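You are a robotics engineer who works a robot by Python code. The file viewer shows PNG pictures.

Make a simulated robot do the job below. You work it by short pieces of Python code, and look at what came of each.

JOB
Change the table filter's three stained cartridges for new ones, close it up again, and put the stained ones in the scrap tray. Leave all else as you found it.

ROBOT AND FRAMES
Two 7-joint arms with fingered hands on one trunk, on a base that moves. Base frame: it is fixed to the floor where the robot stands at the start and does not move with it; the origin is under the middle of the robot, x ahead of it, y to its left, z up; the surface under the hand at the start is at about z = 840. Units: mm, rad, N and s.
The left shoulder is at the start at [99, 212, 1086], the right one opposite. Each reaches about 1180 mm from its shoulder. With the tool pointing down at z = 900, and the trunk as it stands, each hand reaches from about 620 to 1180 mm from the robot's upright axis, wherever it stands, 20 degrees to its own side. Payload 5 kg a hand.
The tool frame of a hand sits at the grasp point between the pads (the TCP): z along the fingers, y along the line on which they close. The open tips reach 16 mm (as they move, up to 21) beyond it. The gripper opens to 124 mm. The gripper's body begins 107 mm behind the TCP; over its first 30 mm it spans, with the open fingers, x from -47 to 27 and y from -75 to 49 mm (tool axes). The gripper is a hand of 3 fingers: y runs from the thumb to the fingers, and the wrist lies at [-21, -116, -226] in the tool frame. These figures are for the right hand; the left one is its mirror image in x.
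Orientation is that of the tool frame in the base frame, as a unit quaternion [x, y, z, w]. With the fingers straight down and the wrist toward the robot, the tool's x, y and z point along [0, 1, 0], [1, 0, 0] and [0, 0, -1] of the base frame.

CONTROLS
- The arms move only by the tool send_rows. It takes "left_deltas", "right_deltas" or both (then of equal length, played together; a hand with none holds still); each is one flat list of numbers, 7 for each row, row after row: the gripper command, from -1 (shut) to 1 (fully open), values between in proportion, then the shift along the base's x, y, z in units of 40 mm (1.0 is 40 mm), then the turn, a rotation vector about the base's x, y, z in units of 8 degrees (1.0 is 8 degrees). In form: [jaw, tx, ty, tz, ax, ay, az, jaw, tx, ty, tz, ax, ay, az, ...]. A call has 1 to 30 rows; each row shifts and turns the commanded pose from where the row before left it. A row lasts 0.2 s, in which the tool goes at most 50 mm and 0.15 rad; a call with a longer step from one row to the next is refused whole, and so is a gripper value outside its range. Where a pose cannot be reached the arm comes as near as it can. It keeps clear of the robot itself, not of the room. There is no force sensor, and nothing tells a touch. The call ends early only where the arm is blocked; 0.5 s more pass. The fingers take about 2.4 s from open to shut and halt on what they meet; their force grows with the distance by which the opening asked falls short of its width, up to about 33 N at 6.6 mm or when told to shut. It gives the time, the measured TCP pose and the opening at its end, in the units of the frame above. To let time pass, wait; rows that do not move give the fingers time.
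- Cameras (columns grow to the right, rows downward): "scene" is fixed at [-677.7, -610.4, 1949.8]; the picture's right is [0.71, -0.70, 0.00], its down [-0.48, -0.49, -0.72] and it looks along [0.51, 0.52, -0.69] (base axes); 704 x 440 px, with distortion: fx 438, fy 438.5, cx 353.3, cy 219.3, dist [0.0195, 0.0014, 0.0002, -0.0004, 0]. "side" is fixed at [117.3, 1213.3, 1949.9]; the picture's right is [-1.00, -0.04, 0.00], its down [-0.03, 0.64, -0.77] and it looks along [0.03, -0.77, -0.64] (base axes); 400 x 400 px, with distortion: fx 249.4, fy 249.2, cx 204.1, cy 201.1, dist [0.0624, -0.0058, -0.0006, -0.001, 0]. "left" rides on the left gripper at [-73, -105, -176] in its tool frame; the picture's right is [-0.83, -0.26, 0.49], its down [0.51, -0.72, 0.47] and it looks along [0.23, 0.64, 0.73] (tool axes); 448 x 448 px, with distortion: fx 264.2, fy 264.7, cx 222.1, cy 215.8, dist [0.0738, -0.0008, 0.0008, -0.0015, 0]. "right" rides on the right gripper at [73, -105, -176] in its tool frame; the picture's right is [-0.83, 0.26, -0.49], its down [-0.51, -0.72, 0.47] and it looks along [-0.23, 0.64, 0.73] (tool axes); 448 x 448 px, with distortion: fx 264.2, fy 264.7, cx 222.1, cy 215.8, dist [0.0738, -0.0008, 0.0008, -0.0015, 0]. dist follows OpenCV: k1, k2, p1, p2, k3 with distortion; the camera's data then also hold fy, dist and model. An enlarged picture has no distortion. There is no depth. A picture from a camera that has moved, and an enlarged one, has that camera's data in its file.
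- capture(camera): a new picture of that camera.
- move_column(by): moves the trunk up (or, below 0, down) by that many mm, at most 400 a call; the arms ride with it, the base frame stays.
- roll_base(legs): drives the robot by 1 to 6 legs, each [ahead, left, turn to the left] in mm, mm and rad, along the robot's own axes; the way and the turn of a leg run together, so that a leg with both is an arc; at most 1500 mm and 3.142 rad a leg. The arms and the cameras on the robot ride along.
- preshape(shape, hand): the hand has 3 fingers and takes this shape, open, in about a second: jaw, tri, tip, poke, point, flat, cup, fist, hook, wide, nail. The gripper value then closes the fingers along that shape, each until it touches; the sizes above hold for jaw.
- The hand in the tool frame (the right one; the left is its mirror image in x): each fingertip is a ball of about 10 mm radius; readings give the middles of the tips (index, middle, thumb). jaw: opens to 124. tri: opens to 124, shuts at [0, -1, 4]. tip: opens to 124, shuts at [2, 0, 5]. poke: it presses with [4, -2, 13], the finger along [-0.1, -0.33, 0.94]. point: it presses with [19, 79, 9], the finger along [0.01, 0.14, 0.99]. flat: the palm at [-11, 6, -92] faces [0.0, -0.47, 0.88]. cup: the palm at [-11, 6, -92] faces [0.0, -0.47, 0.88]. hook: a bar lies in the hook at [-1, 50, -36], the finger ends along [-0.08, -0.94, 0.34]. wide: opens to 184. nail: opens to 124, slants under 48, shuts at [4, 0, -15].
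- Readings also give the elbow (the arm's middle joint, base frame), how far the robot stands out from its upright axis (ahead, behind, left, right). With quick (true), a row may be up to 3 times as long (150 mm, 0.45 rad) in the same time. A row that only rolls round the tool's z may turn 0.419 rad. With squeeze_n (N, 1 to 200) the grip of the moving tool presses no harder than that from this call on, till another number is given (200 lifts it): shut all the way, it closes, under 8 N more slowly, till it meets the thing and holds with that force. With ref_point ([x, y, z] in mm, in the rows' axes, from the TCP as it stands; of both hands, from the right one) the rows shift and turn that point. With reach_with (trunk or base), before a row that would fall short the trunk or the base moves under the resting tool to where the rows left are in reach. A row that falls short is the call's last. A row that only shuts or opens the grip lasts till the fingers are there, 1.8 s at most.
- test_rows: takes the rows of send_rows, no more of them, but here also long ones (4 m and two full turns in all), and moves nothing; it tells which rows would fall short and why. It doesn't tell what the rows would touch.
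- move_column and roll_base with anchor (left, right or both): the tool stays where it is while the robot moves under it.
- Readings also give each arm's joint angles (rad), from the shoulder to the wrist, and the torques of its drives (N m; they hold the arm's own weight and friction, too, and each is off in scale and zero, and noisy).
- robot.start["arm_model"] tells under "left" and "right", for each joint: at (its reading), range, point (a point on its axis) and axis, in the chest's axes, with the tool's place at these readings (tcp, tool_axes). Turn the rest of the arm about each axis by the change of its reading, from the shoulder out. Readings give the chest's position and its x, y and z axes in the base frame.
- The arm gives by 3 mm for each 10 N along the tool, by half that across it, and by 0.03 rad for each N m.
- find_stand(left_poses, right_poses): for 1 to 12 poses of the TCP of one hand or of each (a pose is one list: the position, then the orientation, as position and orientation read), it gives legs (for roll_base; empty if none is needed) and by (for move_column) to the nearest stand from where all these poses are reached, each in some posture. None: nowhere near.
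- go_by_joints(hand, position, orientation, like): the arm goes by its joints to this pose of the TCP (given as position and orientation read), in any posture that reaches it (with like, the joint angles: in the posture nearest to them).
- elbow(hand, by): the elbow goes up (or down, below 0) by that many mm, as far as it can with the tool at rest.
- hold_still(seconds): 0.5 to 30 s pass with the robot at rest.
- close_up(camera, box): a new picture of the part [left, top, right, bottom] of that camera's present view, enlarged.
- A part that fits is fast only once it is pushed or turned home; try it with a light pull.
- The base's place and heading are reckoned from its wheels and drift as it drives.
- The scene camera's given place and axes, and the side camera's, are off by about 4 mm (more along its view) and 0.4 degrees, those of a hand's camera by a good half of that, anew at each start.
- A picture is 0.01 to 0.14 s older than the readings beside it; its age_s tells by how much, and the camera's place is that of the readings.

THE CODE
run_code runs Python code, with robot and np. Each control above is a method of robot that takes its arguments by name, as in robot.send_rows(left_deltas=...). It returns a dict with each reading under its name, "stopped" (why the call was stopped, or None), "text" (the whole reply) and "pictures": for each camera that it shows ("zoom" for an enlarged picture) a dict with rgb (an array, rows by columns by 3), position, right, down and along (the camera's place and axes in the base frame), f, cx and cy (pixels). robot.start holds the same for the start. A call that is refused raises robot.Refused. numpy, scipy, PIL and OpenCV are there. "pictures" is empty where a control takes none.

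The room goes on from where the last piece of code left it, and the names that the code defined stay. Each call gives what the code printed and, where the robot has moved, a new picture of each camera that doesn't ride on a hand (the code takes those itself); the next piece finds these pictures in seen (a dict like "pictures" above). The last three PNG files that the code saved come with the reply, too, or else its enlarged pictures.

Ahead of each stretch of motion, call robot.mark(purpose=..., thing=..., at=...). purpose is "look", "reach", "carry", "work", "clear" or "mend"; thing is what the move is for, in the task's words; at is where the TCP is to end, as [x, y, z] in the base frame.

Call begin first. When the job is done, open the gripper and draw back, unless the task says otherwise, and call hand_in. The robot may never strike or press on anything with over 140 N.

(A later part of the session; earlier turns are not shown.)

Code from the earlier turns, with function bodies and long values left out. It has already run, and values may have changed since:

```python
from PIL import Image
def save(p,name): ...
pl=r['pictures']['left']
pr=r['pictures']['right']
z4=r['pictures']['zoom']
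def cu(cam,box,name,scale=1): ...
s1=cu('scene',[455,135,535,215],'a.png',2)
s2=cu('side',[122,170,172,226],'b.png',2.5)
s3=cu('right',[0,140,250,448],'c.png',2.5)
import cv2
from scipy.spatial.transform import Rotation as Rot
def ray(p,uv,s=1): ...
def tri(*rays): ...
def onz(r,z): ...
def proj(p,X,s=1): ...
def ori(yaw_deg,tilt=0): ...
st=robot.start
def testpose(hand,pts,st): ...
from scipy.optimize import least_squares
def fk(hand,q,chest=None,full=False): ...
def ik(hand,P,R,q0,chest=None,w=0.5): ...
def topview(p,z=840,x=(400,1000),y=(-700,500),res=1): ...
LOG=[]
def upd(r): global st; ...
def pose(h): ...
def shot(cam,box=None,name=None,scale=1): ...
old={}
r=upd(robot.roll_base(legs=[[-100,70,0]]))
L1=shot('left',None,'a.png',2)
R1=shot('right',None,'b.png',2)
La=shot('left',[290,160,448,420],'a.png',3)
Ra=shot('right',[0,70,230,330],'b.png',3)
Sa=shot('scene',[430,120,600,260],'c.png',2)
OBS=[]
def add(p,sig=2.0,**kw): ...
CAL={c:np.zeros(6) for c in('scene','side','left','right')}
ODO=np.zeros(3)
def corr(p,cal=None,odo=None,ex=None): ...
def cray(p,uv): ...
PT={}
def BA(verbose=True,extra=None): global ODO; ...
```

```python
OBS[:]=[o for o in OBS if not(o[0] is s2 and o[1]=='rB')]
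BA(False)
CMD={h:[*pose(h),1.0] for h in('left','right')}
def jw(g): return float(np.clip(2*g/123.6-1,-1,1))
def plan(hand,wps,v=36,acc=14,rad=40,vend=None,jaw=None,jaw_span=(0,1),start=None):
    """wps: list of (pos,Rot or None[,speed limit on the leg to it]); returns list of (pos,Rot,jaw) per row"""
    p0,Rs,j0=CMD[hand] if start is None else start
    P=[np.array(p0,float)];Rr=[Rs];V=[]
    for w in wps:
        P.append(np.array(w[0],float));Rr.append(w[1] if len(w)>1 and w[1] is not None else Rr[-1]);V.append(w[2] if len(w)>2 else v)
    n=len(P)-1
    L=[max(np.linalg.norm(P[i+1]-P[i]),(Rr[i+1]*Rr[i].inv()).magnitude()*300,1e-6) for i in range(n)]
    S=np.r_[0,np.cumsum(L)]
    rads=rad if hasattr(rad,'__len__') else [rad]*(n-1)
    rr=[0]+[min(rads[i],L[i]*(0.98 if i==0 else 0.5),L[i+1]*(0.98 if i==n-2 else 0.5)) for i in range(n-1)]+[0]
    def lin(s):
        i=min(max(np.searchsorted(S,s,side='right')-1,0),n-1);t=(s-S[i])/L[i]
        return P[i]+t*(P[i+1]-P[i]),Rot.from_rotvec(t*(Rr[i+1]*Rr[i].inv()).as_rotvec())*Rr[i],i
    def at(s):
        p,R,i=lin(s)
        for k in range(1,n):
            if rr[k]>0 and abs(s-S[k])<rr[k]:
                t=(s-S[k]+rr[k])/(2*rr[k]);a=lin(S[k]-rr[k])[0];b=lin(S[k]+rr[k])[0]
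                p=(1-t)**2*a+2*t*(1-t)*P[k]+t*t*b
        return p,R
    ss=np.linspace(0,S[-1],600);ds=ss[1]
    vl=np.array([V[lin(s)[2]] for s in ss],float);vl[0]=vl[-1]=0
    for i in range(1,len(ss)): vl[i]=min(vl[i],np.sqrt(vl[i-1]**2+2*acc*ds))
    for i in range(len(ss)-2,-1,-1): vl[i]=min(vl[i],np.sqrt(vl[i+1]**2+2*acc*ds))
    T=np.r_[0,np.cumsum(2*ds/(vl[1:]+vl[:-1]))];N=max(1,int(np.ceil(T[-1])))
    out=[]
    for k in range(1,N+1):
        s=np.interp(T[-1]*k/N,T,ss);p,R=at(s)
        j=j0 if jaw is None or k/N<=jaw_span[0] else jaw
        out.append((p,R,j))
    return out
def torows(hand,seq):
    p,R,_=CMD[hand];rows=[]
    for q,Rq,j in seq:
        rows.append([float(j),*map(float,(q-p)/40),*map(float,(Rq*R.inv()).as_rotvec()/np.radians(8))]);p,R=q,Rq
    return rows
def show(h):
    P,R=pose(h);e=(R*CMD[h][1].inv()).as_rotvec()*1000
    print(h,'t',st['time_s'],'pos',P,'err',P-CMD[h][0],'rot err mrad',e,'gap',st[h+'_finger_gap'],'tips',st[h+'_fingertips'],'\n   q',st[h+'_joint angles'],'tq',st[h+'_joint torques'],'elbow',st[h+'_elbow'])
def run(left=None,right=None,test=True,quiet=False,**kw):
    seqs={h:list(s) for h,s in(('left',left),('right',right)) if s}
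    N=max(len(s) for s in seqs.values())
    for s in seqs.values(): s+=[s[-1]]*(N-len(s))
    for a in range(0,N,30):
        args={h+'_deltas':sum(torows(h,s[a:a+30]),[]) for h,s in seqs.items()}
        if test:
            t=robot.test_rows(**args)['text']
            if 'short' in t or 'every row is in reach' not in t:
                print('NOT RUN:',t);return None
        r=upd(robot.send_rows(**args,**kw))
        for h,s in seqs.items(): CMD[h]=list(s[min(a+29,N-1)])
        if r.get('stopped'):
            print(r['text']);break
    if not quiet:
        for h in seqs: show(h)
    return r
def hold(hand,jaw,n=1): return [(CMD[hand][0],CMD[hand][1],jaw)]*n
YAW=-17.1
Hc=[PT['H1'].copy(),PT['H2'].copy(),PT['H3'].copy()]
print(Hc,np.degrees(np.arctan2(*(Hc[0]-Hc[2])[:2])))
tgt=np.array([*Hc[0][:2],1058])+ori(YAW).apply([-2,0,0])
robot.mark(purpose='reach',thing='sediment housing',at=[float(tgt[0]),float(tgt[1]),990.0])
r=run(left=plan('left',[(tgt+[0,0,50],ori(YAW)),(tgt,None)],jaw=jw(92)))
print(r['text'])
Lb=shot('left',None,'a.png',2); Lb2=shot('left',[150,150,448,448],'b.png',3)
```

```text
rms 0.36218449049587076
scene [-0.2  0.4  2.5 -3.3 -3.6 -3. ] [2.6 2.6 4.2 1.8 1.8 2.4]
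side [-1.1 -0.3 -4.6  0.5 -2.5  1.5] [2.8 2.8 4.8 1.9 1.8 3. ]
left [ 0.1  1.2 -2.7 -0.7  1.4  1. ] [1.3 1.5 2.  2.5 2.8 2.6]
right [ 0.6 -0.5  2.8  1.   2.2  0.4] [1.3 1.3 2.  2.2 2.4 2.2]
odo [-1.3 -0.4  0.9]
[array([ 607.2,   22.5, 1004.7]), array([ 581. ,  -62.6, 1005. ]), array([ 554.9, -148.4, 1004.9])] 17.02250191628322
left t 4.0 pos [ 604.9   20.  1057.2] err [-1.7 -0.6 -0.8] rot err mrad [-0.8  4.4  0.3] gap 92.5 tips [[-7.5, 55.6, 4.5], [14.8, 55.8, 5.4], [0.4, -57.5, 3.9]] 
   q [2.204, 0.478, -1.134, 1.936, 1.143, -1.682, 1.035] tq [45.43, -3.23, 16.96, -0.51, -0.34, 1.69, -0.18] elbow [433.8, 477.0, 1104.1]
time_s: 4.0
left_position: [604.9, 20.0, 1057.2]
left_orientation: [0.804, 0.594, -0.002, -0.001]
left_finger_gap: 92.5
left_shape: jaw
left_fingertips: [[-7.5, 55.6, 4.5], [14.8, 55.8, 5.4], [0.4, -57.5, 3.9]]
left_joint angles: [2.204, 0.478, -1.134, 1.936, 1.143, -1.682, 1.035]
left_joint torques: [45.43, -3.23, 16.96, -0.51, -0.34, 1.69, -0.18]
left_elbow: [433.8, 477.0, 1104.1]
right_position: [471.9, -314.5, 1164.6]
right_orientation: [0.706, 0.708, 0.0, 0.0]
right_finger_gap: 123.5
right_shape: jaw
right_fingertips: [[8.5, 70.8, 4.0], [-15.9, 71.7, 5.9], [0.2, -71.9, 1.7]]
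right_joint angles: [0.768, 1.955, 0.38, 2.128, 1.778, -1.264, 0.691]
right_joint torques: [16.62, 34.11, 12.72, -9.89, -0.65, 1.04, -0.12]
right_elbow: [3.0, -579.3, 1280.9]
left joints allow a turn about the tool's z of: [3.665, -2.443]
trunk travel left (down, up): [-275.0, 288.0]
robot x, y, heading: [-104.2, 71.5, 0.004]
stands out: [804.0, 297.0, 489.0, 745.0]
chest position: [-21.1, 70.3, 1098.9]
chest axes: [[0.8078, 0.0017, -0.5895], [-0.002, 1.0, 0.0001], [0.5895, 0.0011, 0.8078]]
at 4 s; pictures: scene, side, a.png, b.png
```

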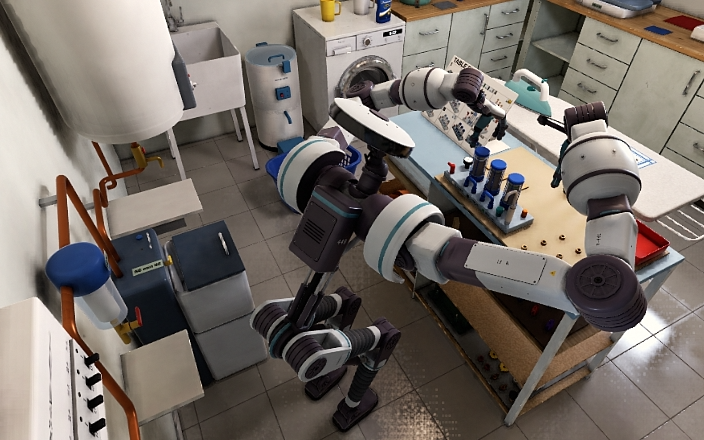

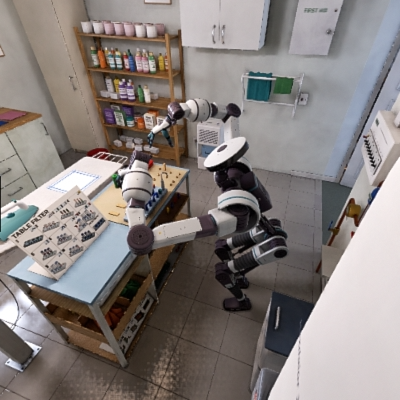

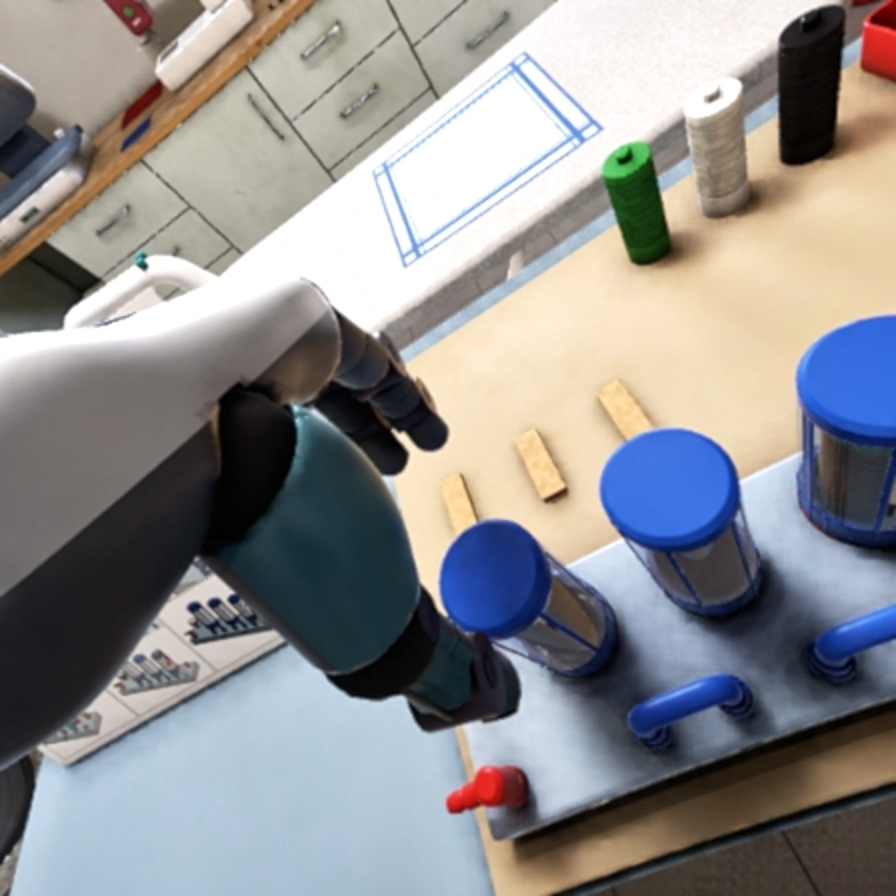

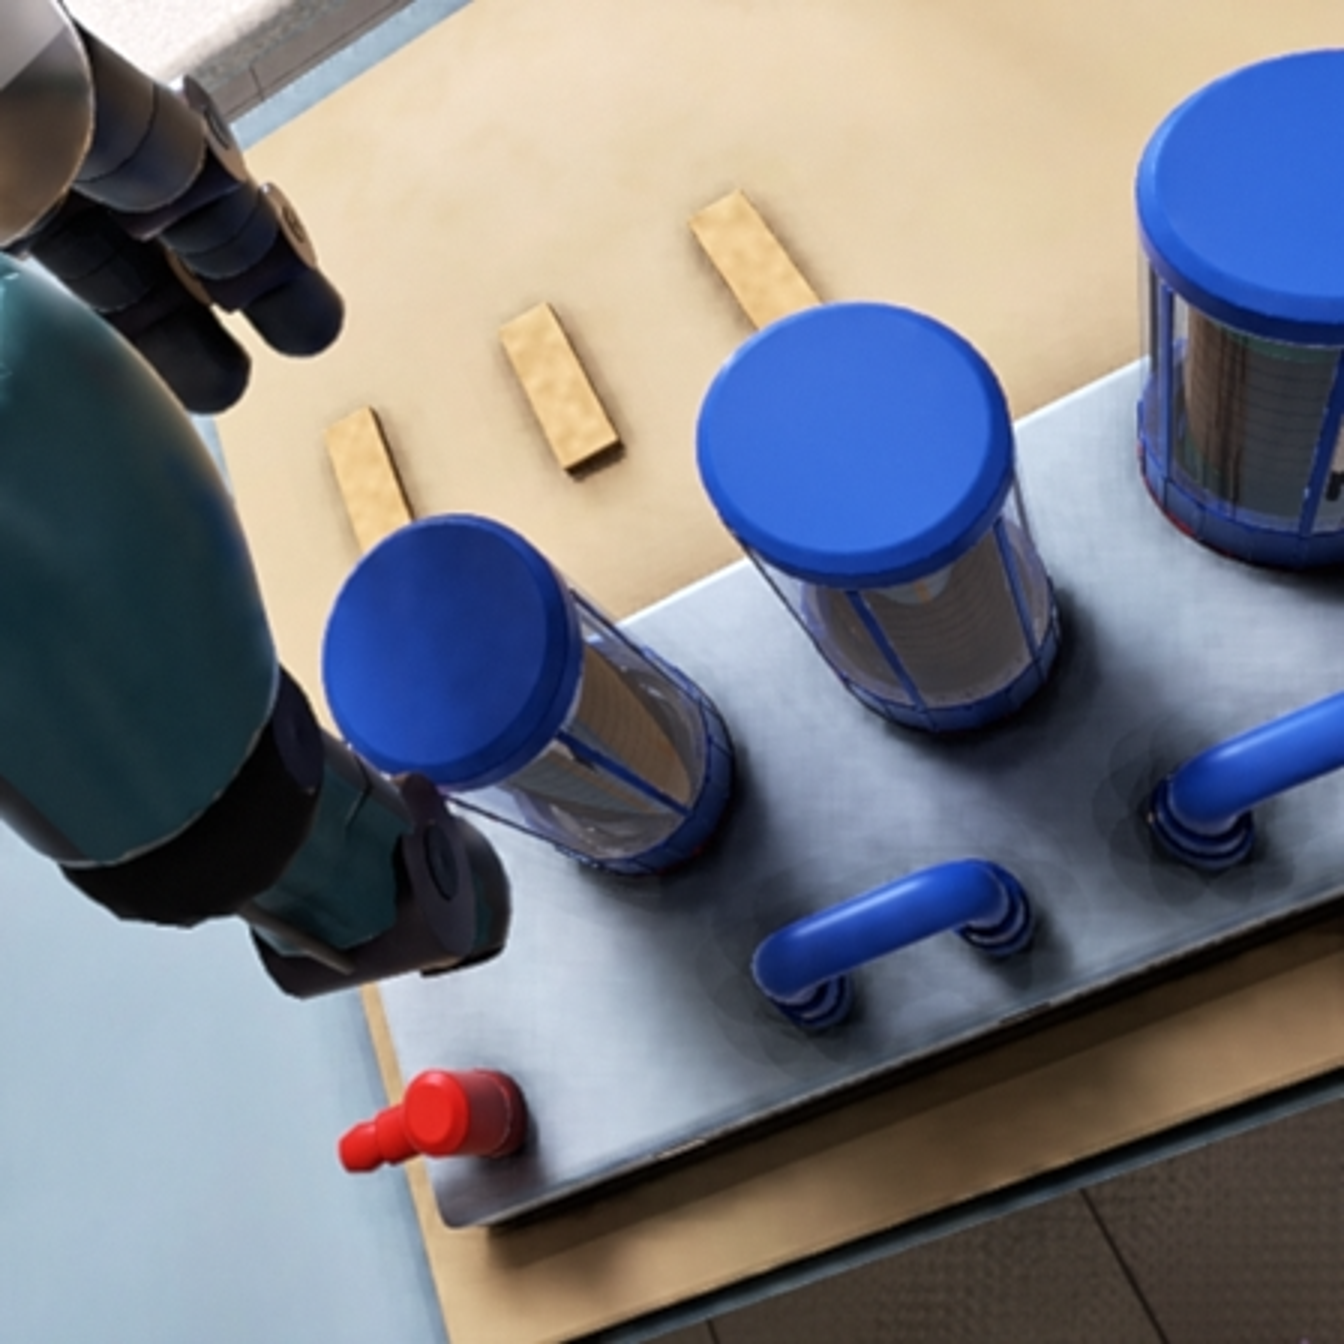

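```python
from scipy.ndimage import map_coordinates,gaussian_filter
from scipy.spatial import ConvexHull
TH=np.linspace(0,2*np.pi,120,endpoint=False)
def circ(c,r,z,ax=None):
    pts=np.stack([r*np.cos(TH),r*np.sin(TH),np.full_like(TH,z)],1)
    if ax is not None: pts=Rot.from_rotvec([ax[0],ax[1],0]).apply(pts)
    return pts+c
def solid(c,prof,ax=None): return np.vstack([circ(np.array(c,float),r,z,ax) for r,z in prof])
def hullpts(uv,step=3):
    h=uv[ConvexHull(uv).vertices];h2=np.vstack([h,h[:1]]);d=np.linalg.norm(np.diff(h2,axis=0),axis=1);S=np.r_[0,np.cumsum(d)]
    s=np.arange(0,S[-1],step);P=np.stack([np.interp(s,S,h2[:,0]),np.interp(s,S,h2[:,1])],1)
    t=np.roll(P,-1,0)-np.roll(P,1,0);t/=np.linalg.norm(t,axis=1)[:,None];n=np.stack([t[:,1],-t[:,0]],1)
    if np.mean(np.sum(n*(P-P.mean(0)),1))<0:n=-n
    return P,n
def edges(F,P,n,w,thr):
    ts=np.arange(-w,w+.01,.25);X=P[:,None,:]+ts[None,:,None]*n[:,None,:]
    ok=(X[...,0].min(1)>1)&(X[...,1].min(1)>1)&(X[...,0].max(1)<F.shape[1]-2)&(X[...,1].max(1)<F.shape[0]-2)
    if F.ndim==2:
        v=map_coordinates(F,[X[...,1],X[...,0]],order=3,mode='nearest');g=-np.gradient(v,ts,axis=1)
    else:
        g=np.sqrt(sum(np.gradient(map_coordinates(F[...,c],[X[...,1],X[...,0]],order=3,mode='nearest'),ts,axis=1)**2 for c in range(F.shape[2])))
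    k=g.argmax(1);gm=g.max(1);ok&=(gm>thr)&(k>0)&(k<len(ts)-1)
    return (P+ts[k][:,None]*n)[ok],n[ok]
def feat(p,kind):
    a=p['rgb'].astype(float);r,g,b=a[...,0],a[...,1],a[...,2]
    if kind=='rgb': return gaussian_filter(a,(0.8,0.8,0))
    s=r+g+b+40
    F={'blue':(b-r)/s*400,'yellow':((r+g)/2-b)/s*400,'green':(g-(r+b)/2)/s*400,'dark':-s/3,'light':s/3,'red':(r-g)/s*400}[kind]
    return gaussian_filter(F,0.8)
def fitsil(pics,model,x0,kind,ws=(8,4,2.5),thr=3,prior=None,mask=None,out=None,raw=False):
    """model(x,i)-> list of 3D point sets (each a convex solid) for picture i"""
    x=np.array(x0,float);Q=[p if raw else corr(p) for p in pics];Fs=[feat(p,kind if isinstance(kind,str) else kind[i]) for i,p in enumerate(pics)]
    for w in ws:
        E=[]
        for i,q in enumerate(Q):
            for j,S in enumerate(model(x,i)):
                P,n=hullpts(proj(q,S),2)
                if mask is not None:
                    m=mask(i,j,P,n);P,n=P[m],n[m]
                e,n=edges(Fs[i],P,n,w,thr);E.append((i,j,e,n))
        def f(x):
            res=[];M={i:[proj(Q[i],S) for S in model(x,i)] for i in range(len(Q))}
            for i,j,e,n in E:
                if len(e): res.append(np.sum(e*n,1)-(M[i][j]@n.T).max(0))
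            if prior is not None: res.append(prior(x))
            return np.concatenate(res)
        s=least_squares(f,x,loss='cauchy',f_scale=0.5,x_scale='jac');x=s.x
    if out:
        ims=[]
        for i,q in enumerate(Q):
            uv=[proj(q,S) for S in model(x,i)];al=np.vstack(uv);lo=np.maximum(al.min(0)-20,0).astype(int);hi=np.minimum(al.max(0)+20,q['rgb'].shape[1::-1]).astype(int)
            k=700/max(hi-lo);im=cv2.resize(q['rgb'][lo[1]:hi[1],lo[0]:hi[0]],None,fx=k,fy=k,interpolation=cv2.INTER_CUBIC)
            T=lambda a:((a-lo+.5)*k-.5)
            for u in uv: cv2.polylines(im,[np.round(T(u[ConvexHull(u).vertices])*8).astype(np.int32)],True,(255,0,255),1,cv2.LINE_AA,3)
            for ii,j,e,n in E:
                if ii==i:
                    for a in T(e): cv2.circle(im,(int(round(a[0])),int(round(a[1]))),1,(0,255,0),-1)
            c=np.zeros((705,705,3),np.uint8);c[:im.shape[0],:im.shape[1]]=im;ims.append(c)
        if len(ims)>2:
            if len(ims)%2: ims.append(ims[0]*0)
            A=np.vstack([np.hstack(ims[k:k+2]) for k in range(0,len(ims),2)])
        else: A=np.hstack(ims)
        Image.fromarray(A).save(out)
    return x,np.median(np.abs(s.fun)),len(s.fun)
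def lid(c,R,ch,h): return solid(c,[(R-ch,0),(R,-ch),(R,-h)])
add(Lb2,s1FL=(324,428),s1FR=(370,406),s2FL=(499,330),s2FR=(547,302),s2NL=(566,470),s2NR=(621,441),s3FL=(690,220),s3FR=(739,189),red=(433,1112))
BA(False)
fits={}
for nm,p,idx in [('Lb',Lb2,(0,1)),('s1',s1,(0,1,2)),('Ra',Ra,(1,2)),('s2',s2,(0,1,2))]:
    for i in idx:
        c=PT['H%d'%(i+1)]
        x,m,n=fitsil([p],lambda x,_:[lid([x[0],x[1],c[2]],*x[2:])],[c[0],c[1],29,3,11],'blue',prior=lambda x:np.array([(x[3]-3)*1,(x[4]-11)*.3]),out=('a.png' if (nm,i)==('Lb',0) else 'b.png' if (nm,i)==('s1',0) else 'c.png' if (nm,i)==('Ra',2) else None))
        print(nm,i,x,round(m,2),n);fits[nm,i]=x
```

```text
rms 0.39644351062054867
scene [ 0.1 -0.3  0.8 -3.7 -4.3 -2.4] [2.6 2.6 3.9 1.7 1.7 2.3]
side [-1.2 -0.1 -4.6  0.6 -2.   1.9] [2.7 2.7 4.7 1.8 1.7 2.9]
left [ 0.   2.  -2.9 -1.1  1.  -0.1] [1.2 1.5 1.8 2.4 2.4 2.1]
right [ 0.7 -0.1  2.2  0.5  2.4  0.4] [1.3 1.2 1.8 2.1 2.4 2.1]
odo [-1.2 -0.2  0.6]
Lb 0 [607.7  23.5  27.6   2.9  11.9] 0.18 127
Lb 1 [581.1 -63.3  27.7   2.9  12.6] 0.02 156
s1 0 [608.4  23.2  27.6   2.7  12. ] 0.2 114
s1 1 [581.6 -63.3  27.6   2.9  11.9] 0.07 121
s1 2 [ 555.4 -149.5   27.7    3.    11.9] 0.06 130
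Ra 1 [580.5 -63.2  28.    3.1   9.7] 0.22 95
Ra 2 [ 554.4 -149.3   27.6    3.    11.1] 0.22 119
s2 0 [608.3  20.7  27.5   3.   11.6] 0.05 92
s2 1 [581.8 -65.4  27.5   2.9  11.6] 0.12 89
s2 2 [ 555.6 -152.2   27.4    3.    11.8] 0.12 85
at 4 s; pictures: a.png, b.png, c.png
```

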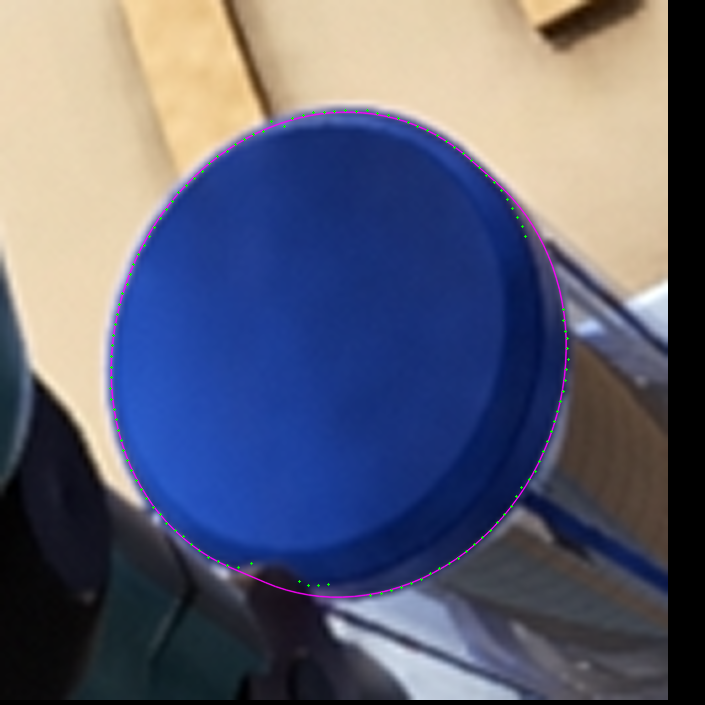

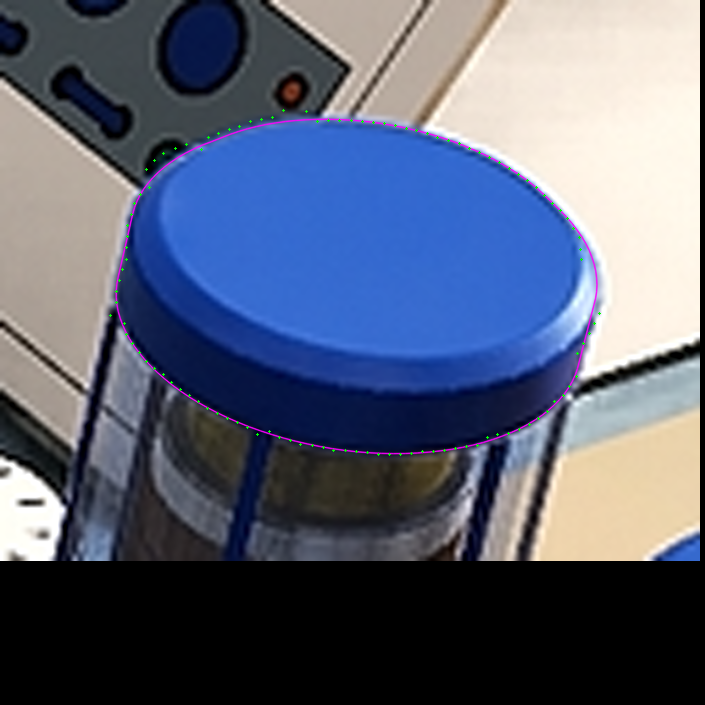

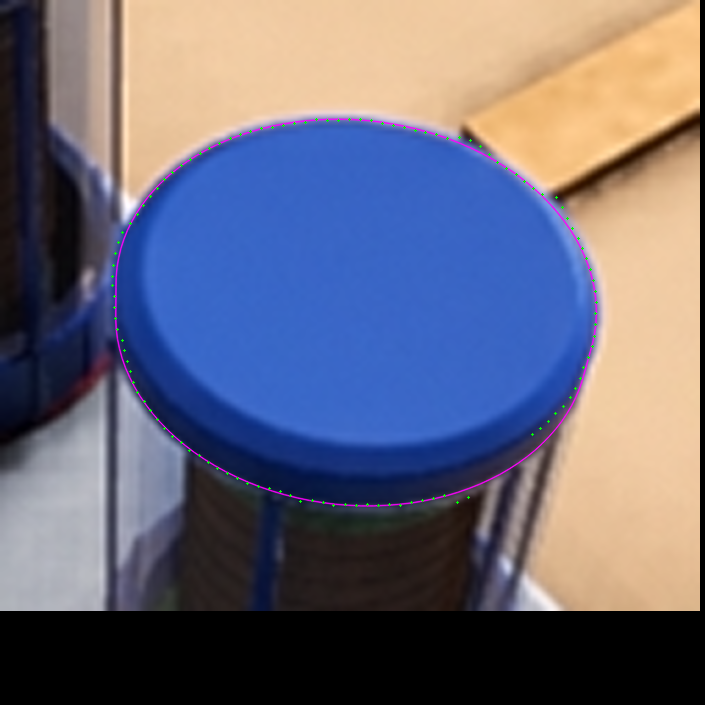

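```python
OBS[:]=[o for o in OBS if o[1] not in('H1','H2','H3')]
for (nm,i),x in fits.items():
    p={'Lb':Lb2,'s1':s1,'Ra':Ra,'s2':s2}[nm];k='H%d'%(i+1)
    add(p,1.0 if nm!='Ra' else 1.5,**{k:proj(corr(p),[x[0],x[1],PT[k][2]],p['s'])[0]})
def extra(cal,P):
    r=[(np.linalg.norm(P['H1']-P['H2'])-np.linalg.norm(P['H3']-P['H2']))/.1,*((P['H1']+P['H3']-2*P['H2'])/.1),(P['H1'][2]-P['H3'][2])/.1]
    zs=np.array([P[k][2] for k in P if k[0]=='s' and k[1] in'123']);r+=list((zs-zs.mean())/.1)
    zs=np.array([P[k][2] for k in P if k in('rA','rB','rC','rD','rE')]);r+=list((zs-zs.mean())/.1)
    return np.array(r)
BA(True,extra)
print(np.linalg.norm(PT['H1']-PT['H2']),np.degrees(np.arctan2(*(PT['H1']-PT['H3'])[:2])))
def ball(c,r=10):
    u=np.random.RandomState(0).normal(size=(1500,3));return c+r*u/np.linalg.norm(u,axis=1)[:,None]
def overlay(p,solids,name,scale=3,pts=None,raw=False):
    q=p if raw else corr(p);im=cv2.resize(p['rgb'],None,fx=scale,fy=scale,interpolation=cv2.INTER_CUBIC)
    for S in solids:
        u=proj(q,S,scale);cv2.polylines(im,[np.round(u[ConvexHull(u).vertices]*8).astype(np.int32)],True,(255,0,255),1,cv2.LINE_AA,3)
    if pts is not None:
        for u in proj(q,np.array(pts),scale): cv2.drawMarker(im,(int(round(u[0])),int(round(u[1]))),(0,255,0),0,9,1)
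    Image.fromarray(im).save(name)
P,R=pose('left');tips=P+R.apply(np.array(st['left_fingertips']))
f1=shot('left',[170,170,290,290]);overlay(f1,[ball(t) for t in tips],'a.png',2)
f2=shot('scene',[455,105,525,175]);overlay(f2,[ball(t) for t in tips]+[lid(PT['H1'],28,3,12)],'b.png',2)
f3=shot('side',[105,160,171,226]);overlay(f3,[ball(t) for t in tips]+[lid(PT['H1'],28,3,12)],'c.png',2)
```

```text
rms 0.3982945747029436
scene [-0.7 -1.4 -0.3 -4.3 -4.4 -2.2] [2.5 2.5 3.6 1.6 1.6 1.9]
side [-0.6  1.1 -1.7  0.4 -2.7  3.9] [2.6 2.6 3.9 1.6 1.6 2.5]
left [ 0.4  1.8 -2.8 -1.9  0.1  0.5] [1.1 1.2 1.8 1.9 2.  2. ]
right [ 0.8 -0.6  2.4 -0.2  1.2  0.9] [1.2 1.1 1.7 1.9 2.  1.9]
odo [-1.2  0.1  0.2]
H1 [ 607.1   23.4 1006. ] [1.6 1.2 1.8]
H2 [ 580.8  -62.9 1005.9] [1.5 1.2 1.8]
H3 [ 554.4 -149.2 1005.9] [1.5 1.3 1.8]
bstub [ 782.4 -392.   951.6] [3.8 1.9 3.7]
gauge [636.8  87.7 916.1] [1.7 1.3 2.1]
gstub [ 821.7 -257.8  953.5] [4.2 1.7 3.9]
matFL [973.3  29.4 844. ] [3.2 1.8 3. ]
orange [ 542.9 -219.2  903. ] [1.7 1.4 2.1]
rA [ 571.5 -358.5  856.7] [1.9 1.6 2.2]
rB [ 502.1 -326.8  856.7] [1.7 1.5 2.2]
rC [ 550.5 -425.3  856.7] [1.9 1.7 2.2]
rD [ 481.8 -393.6  856.7] [1.8 1.7 2.2]
rE [ 434.7 -292.4  856.7] [1.8 1.6 2.2]
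red [566.1 109.  914.5] [1.6 1.3 2. ]
s1FL [790.6  35.5 852.3] [2.1 1.5 2.2]
s1FR [784.2  15.6 852.3] [2.1 1.5 2.2]
s1NL [727.8  54.8 852.3] [1.9 1.5 2.2]
s1NR [721.5  34.8 852.3] [1.9 1.5 2.2]
s2FL [766.9 -40.8 852.3] [2.  1.5 2.2]
s2FR [760.5 -61.1 852.3] [2.  1.5 2.2]
s2NL [704.1 -21.7 852.3] [1.9 1.4 2.2]
s2NR [697.3 -42.1 852.3] [1.9 1.4 2.2]
s3FL [ 742.8 -117.8  852.3] [2.  1.5 2.2]
s3FR [ 737.1 -137.9  852.3] [2.  1.5 2.2]
s3NL [680.  -98.6 852.3] [1.9 1.5 2.2]
standC [938.3  60.  837.8] [3.  1.7 2.9]
teal [ 485.1 -153.7  907.1] [1.7 1.4 2.1]
wstub [ 801.7 -325.   952.4] [5.6 1.9 5.7]
90.22256930928948 16.992412281474902
at 4 s; pictures: a.png, b.png, c.png
```

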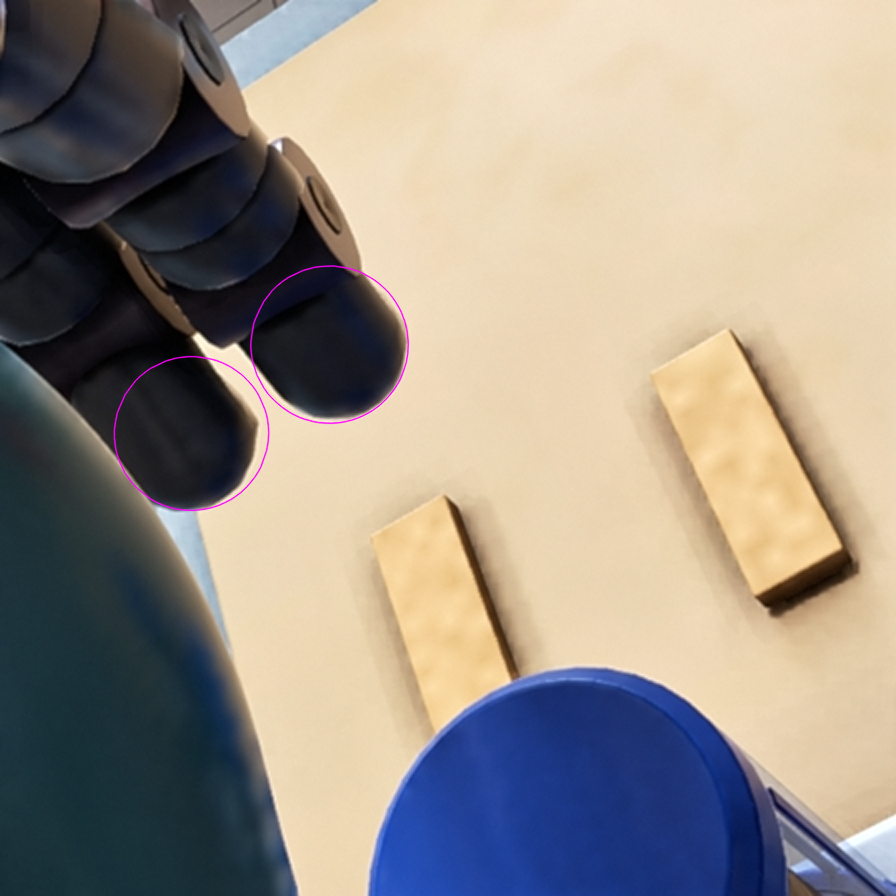

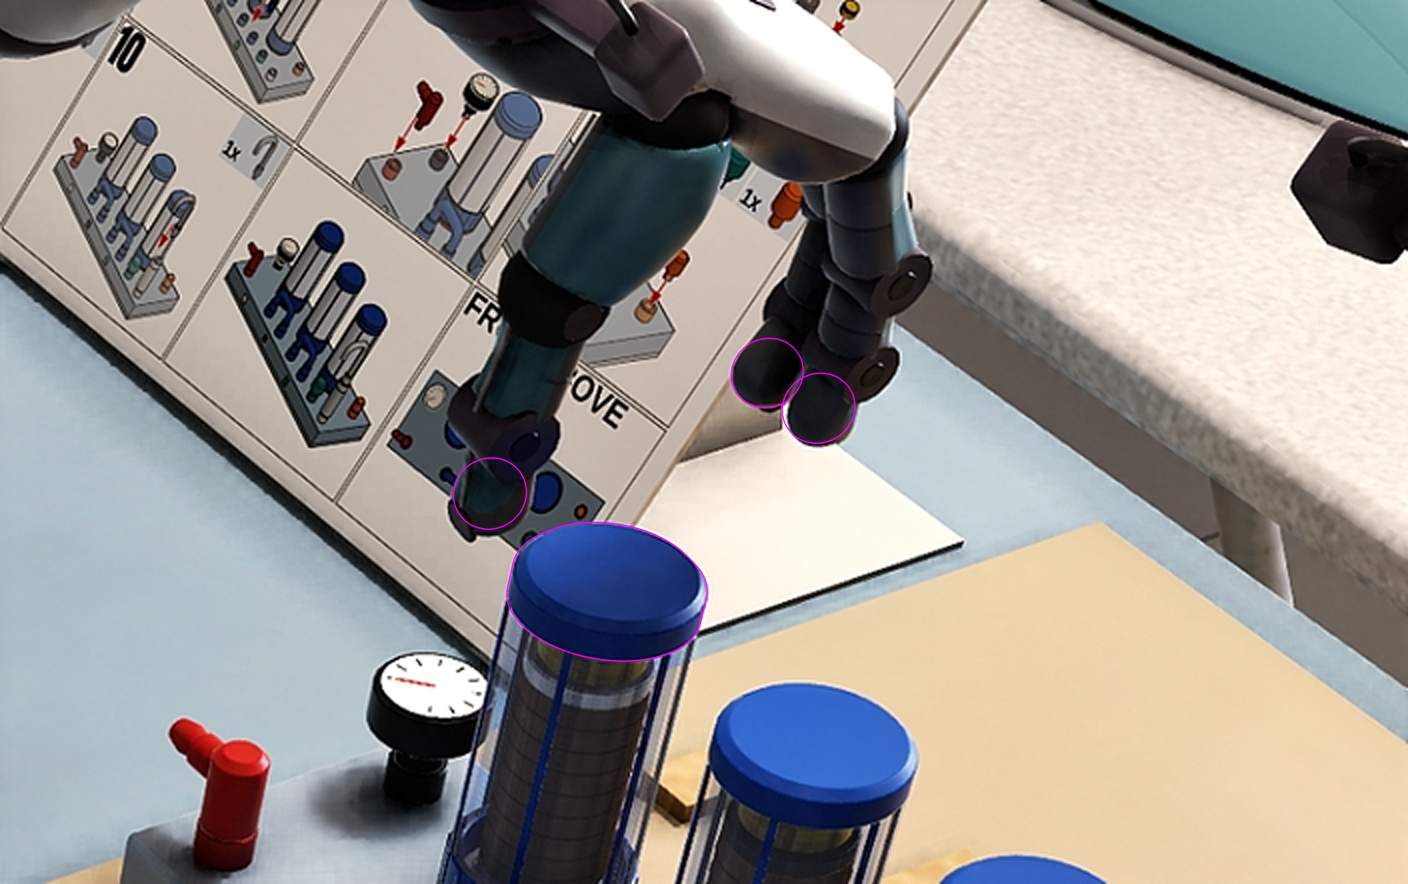

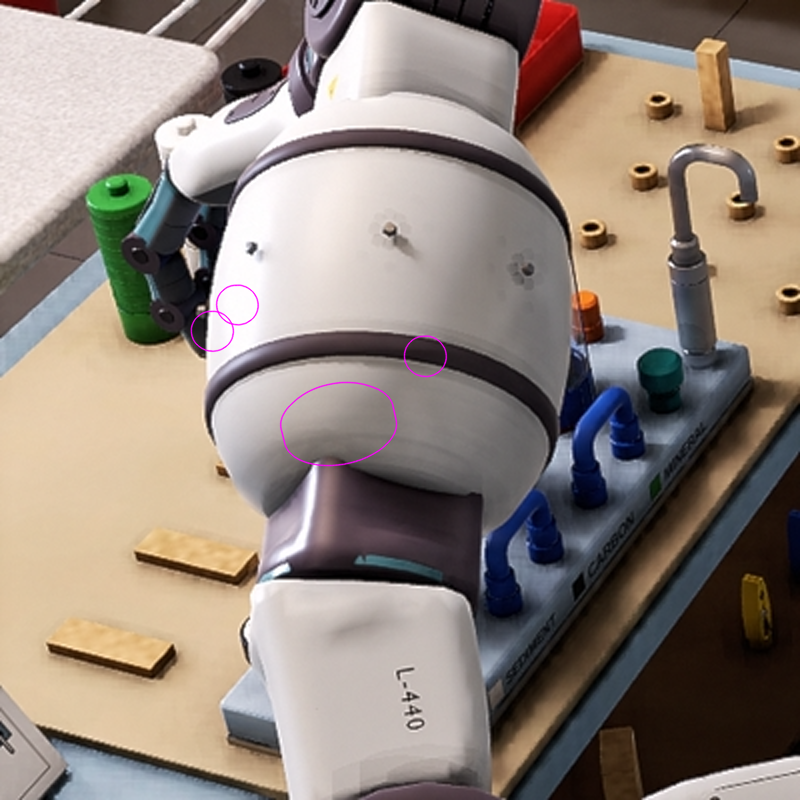

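```python
CS={'left':[],'right':[]}
def camM(p):
    U,_,Vt=np.linalg.svd(np.array([p['right'],p['down'],p['along']]).T);return U@Vt
def sample(p):
    P,R=p['tool'];CS[p['cam']].append((R.inv().apply(p['position']-P),R.inv()*Rot.from_matrix(camM(p))))
pl['cam']='left';pr['cam']='right'
pl['tool']=(np.array(robot.start['left_position']),Rot.from_quat(robot.start['left_orientation']));pr['tool']=(np.array(robot.start['right_position']),Rot.from_quat(robot.start['right_orientation']))
for p in(pl,pr,L1,R1,Lb): sample(p)
def mount(h): return np.mean([c[0] for c in CS[h]],0),Rot.concatenate([c[1] for c in CS[h]]).mean()
def toolof(p):
    t,M=mount(p['cam']);R=Rot.from_matrix(camM(p))*M.inv();return p['position']-R.apply(t),R
print([c[0] for c in CS['left']],toolof(Lb)[0],CMD['left'][0])
YAW=-17.0
Hc=[PT['H1'].copy(),PT['H2'].copy(),PT['H3'].copy()]
offL=toolof(Lb)[0]-CMD['left'][0];print('off',offL)
g=np.array([*Hc[0][:2],991])-ori(YAW).apply([3,0,0])-offL*[1,1,0]
robot.mark(purpose='reach',thing='sediment housing',at=[float(a) for a in g])
r=run(left=plan('left',[(g+[0,0,35],ori(YAW)),(g,None)],v=22,acc=10,jaw=jw(78)))
r=run(left=hold('left',-1,1),squeeze_n=8)
Lc=shot('left',[150,170,350,370],'a.png',2);sample(Lc)
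S0=shot('scene',[440,125,540,235],'b.png',2)
```

```text
[array([ -71.1, -104.5, -174.9]), array([ -72. , -102.8, -175.1]), array([ -72.7, -104.2, -175.2])] [ 604.3   19.4 1057.4] [ 606.6   20.6 1058. ]
off [-2.3 -1.2 -0.6]
left t 5.7 pos [608.6  23.5 993.1] err [0.  1.8 2.1] rot err mrad [-0.8  4.4 -1.5] gap 77.8 tips [[-7.8, 47.6, 4.9], [15.1, 48.4, 5.1], [-0.2, -49.2, 3.9]] 
   q [2.135, 0.506, -1.189, 1.977, 1.068, -1.621, 1.056] tq [43.86, -4.84, 17.28, 0.65, -0.42, 1.59, -0.15] elbow [430.4, 484.0, 1066.4]
left t 7.6 pos [608.5  23.3 992.9] err [-0.1  1.6  1.9] rot err mrad [-0.8  4.4 -1.5] gap 48.4 tips [[-7.7, 30.4, 5.5], [15.2, 27.2, 5.0], [0.5, -40.8, 3.4]] 
   q [2.135, 0.504, -1.189, 1.977, 1.07, -1.621, 1.056] tq [45.45, -3.4, 18.07, -0.17, -0.6, 1.61, -0.11] elbow [430.4, 484.0, 1066.4]
at 8 s; pictures: scene, side, a.png, b.png
```

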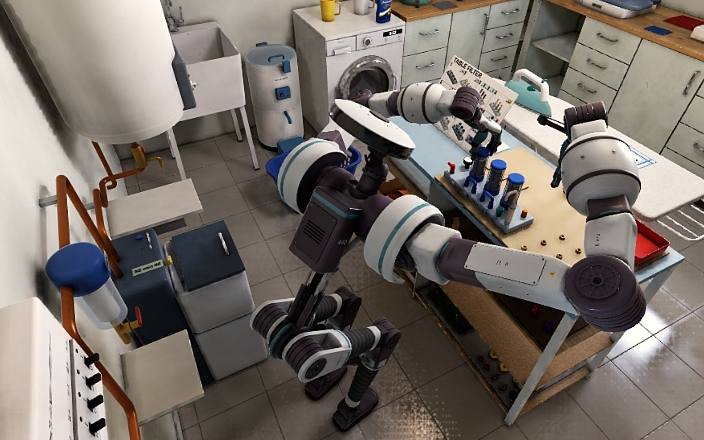

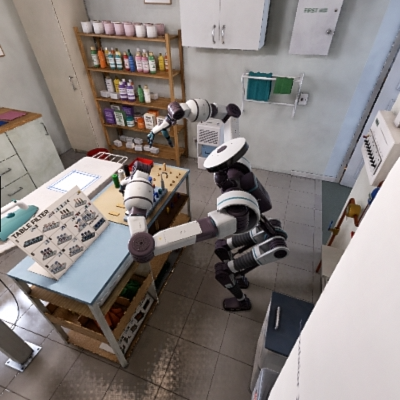

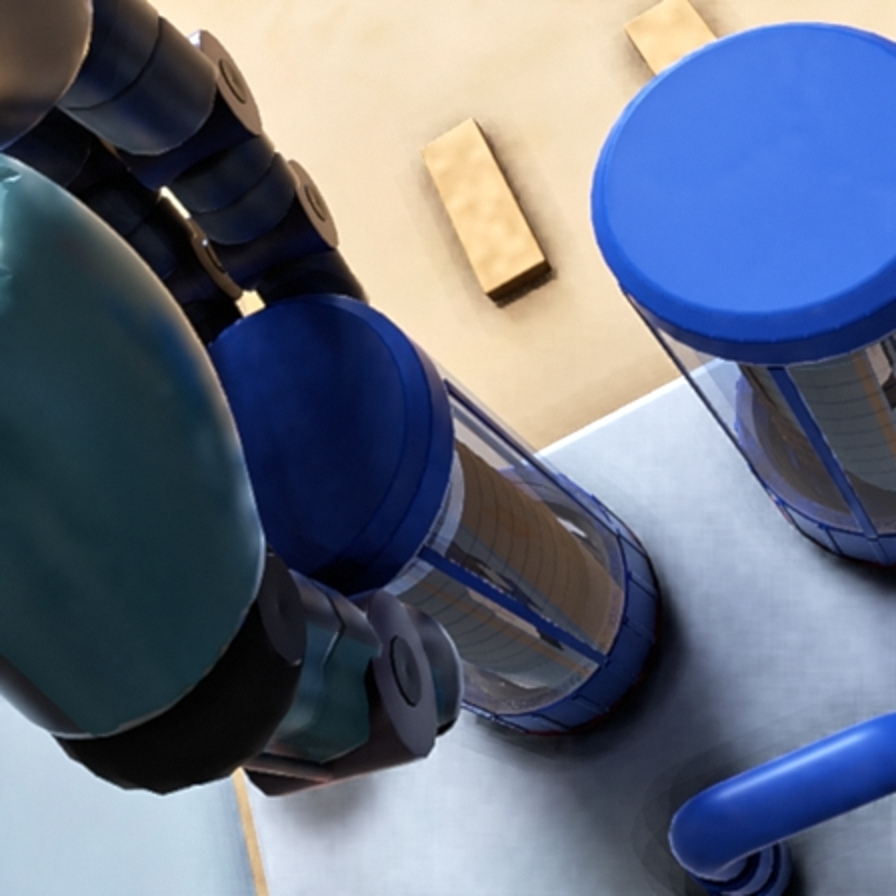

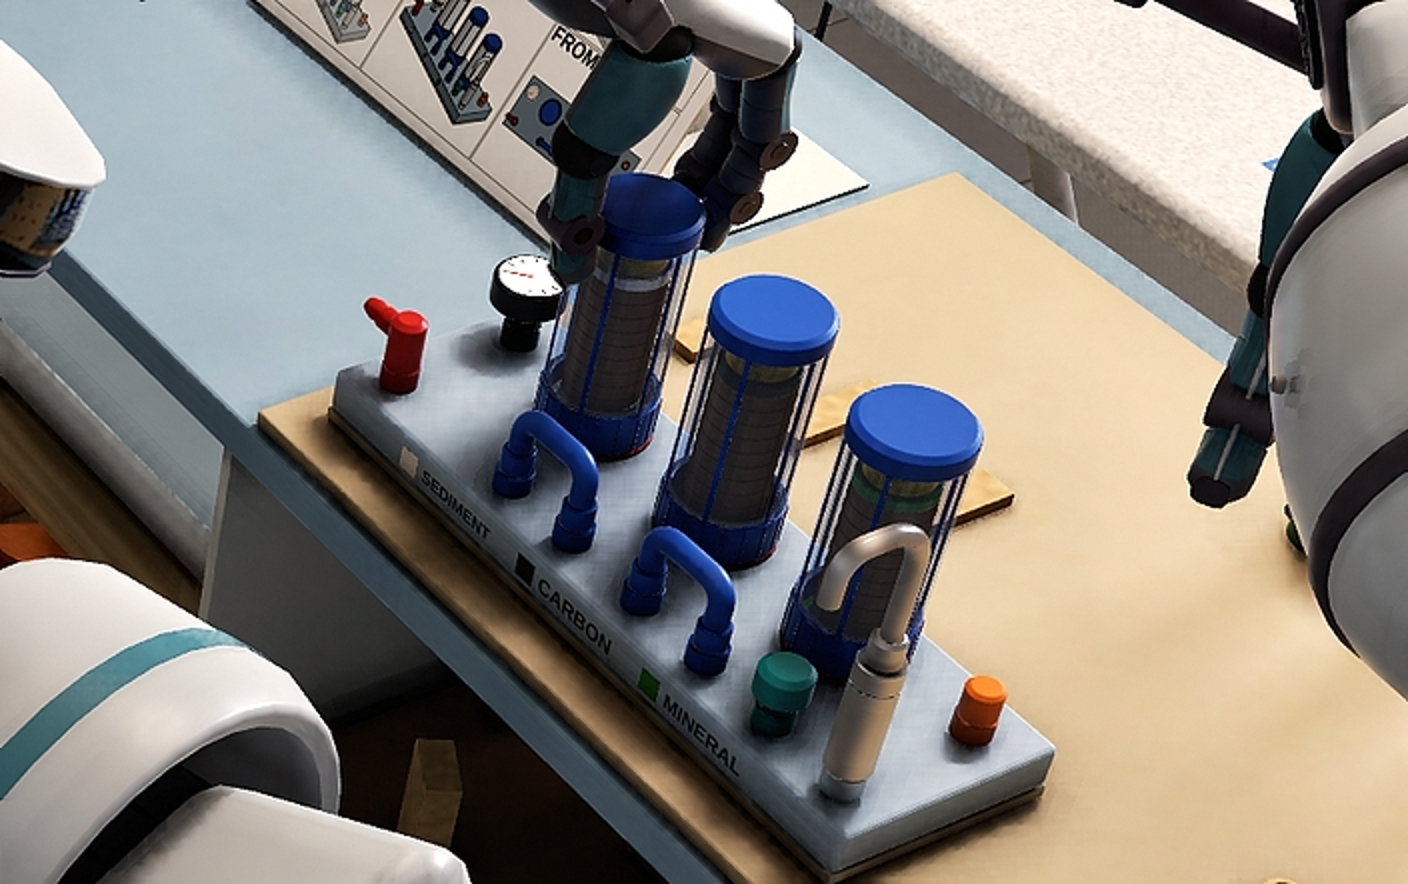

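```python
print(toolof(Lc)[0],CMD['left'][0])
S1=shot('scene',[455,135,535,215])
for nm,p,idx in [('S1',S1,(0,1,2)),('Lc',Lc,(0,1))]:
    for i in idx:
        c=PT['H%d'%(i+1)]
        x,m,n=fitsil([p],lambda x,_:[lid([x[0],x[1],c[2]],27.7,3,12)],[c[0],c[1]],'blue',ws=(5,3,2),out=('a.png' if (nm,i)==('Lc',0) else None))
        print(nm,i,x,x-c[:2],round(m,2),n)
P,R=toolof(Lc);tips=P+R.apply(np.array(st['left_fingertips']))
f2=shot('scene',[455,125,505,175]);overlay(f2,[ball(t) for t in tips]+[lid(PT['H1'],28,3,12)],'b.png',2)
overlay(Lc,[ball(t) for t in tips]+[lid(PT['H1'],28,3,12),solid(PT['H1'],[(28,-112),(28,-130)])],'c.png',2)
```

```text
[607.9  21.7 992.1] [608.6  21.7 991. ]
S1 0 [606.9  23.4] [-0.2  0. ] 0.2 72
S1 1 [580.8 -63. ] [ 0.  -0.1] 0.03 121
S1 2 [ 554.4 -149.2] [-0.  -0.1] 0.02 126
Lc 0 [605.7  23.9] [-1.5  0.5] 0.28 121
Lc 1 [578.9 -62.3] [-1.9  0.6] 0.25 190
at 8 s; pictures: a.png, b.png, c.png
```

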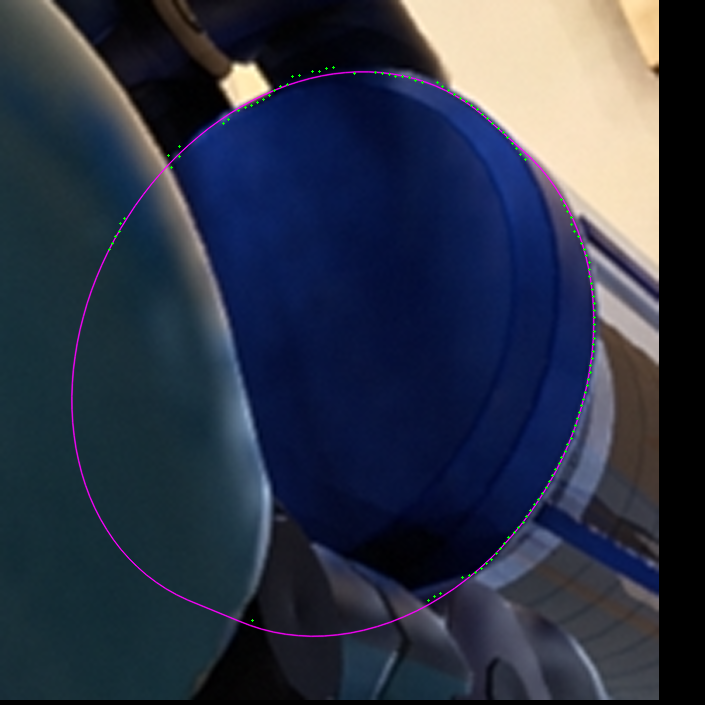

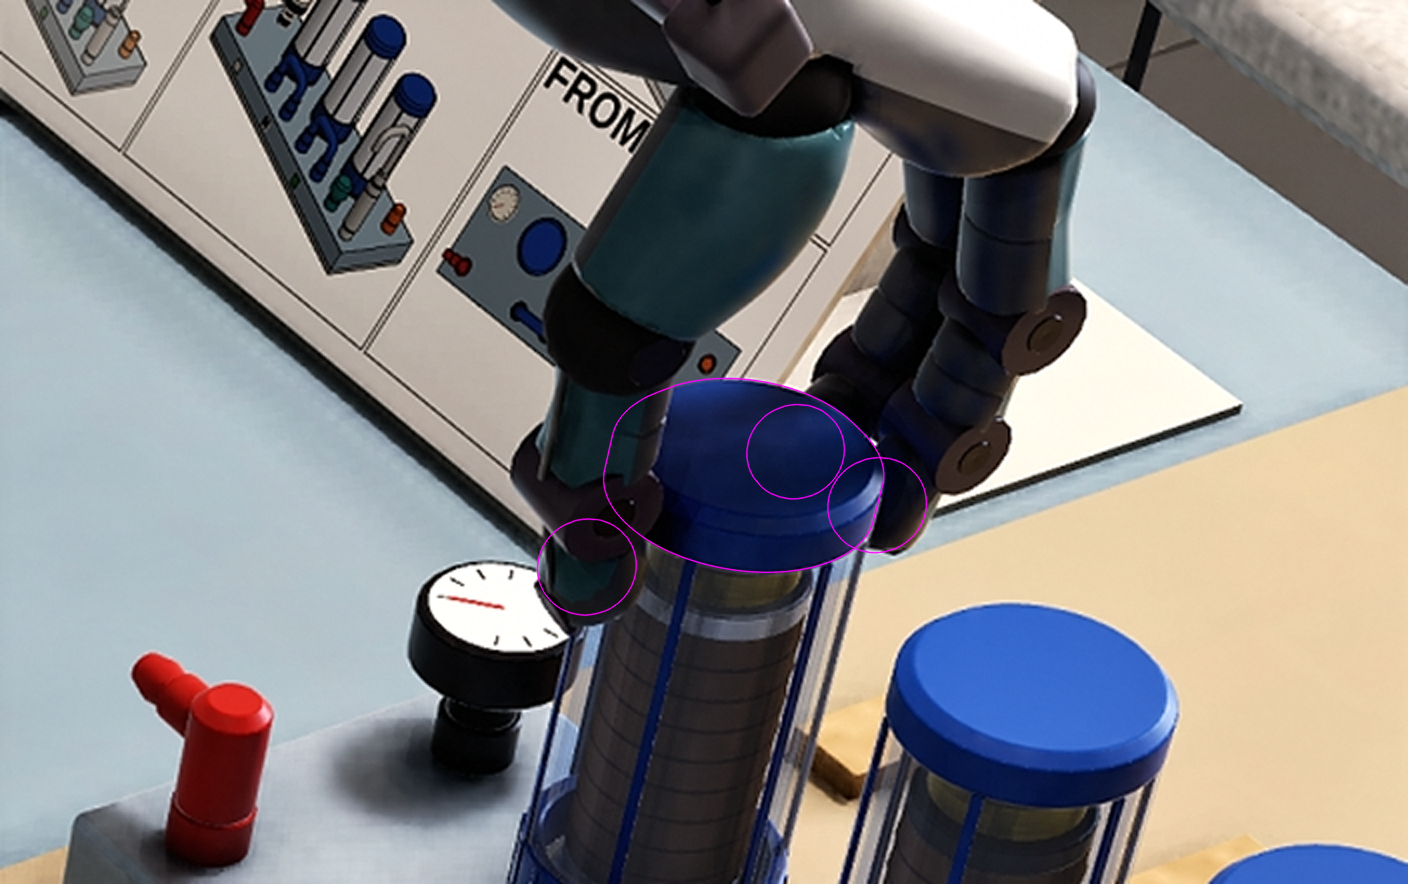

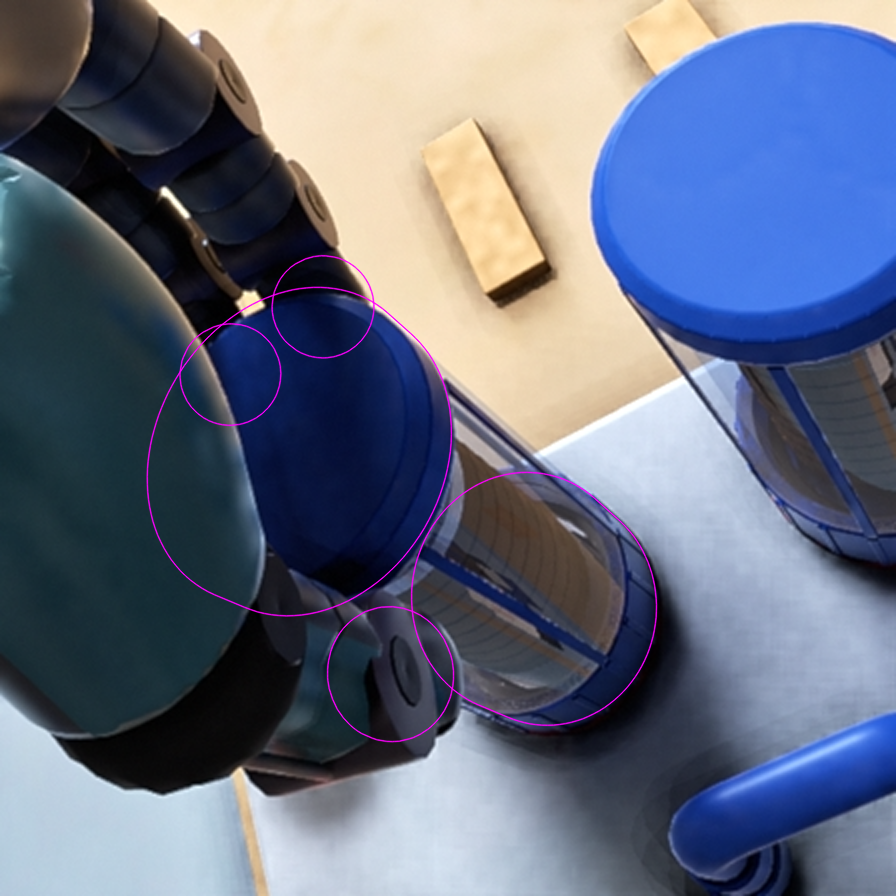

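```python
def tq(h): return np.array(st[h+'_joint torques'])
G1=CMD['left'][0].copy()
robot.mark(purpose='work',thing='sediment housing',at=[float(a) for a in G1+[0,0,10]])
r=run(left=hold('left',-1,1)+plan('left',[(G1+[0,0,10],None)],v=3,acc=3),squeeze_n=30)
Ld=shot('left',[150,170,350,370],'a.png',2);sample(Ld)
S0b=shot('scene',[440,125,540,235],'b.png',2)
```

```text
left t 9.0 pos [608.8  22.1 993.5] err [ 0.2  0.4 -7.5] rot err mrad [-0.8  4.4 -1.5] gap 39.8 tips [[-9.4, 29.7, 5.3], [16.1, 25.4, 5.7], [-0.7, -40.1, 3.5]] 
   q [2.136, 0.504, -1.185, 1.979, 1.072, -1.627, 1.056] tq [56.83, -3.36, 27.28, -0.15, -2.03, 2.84, 0.13] elbow [430.4, 484.0, 1066.4]
at 9 s; pictures: scene, side, a.png, b.png
```

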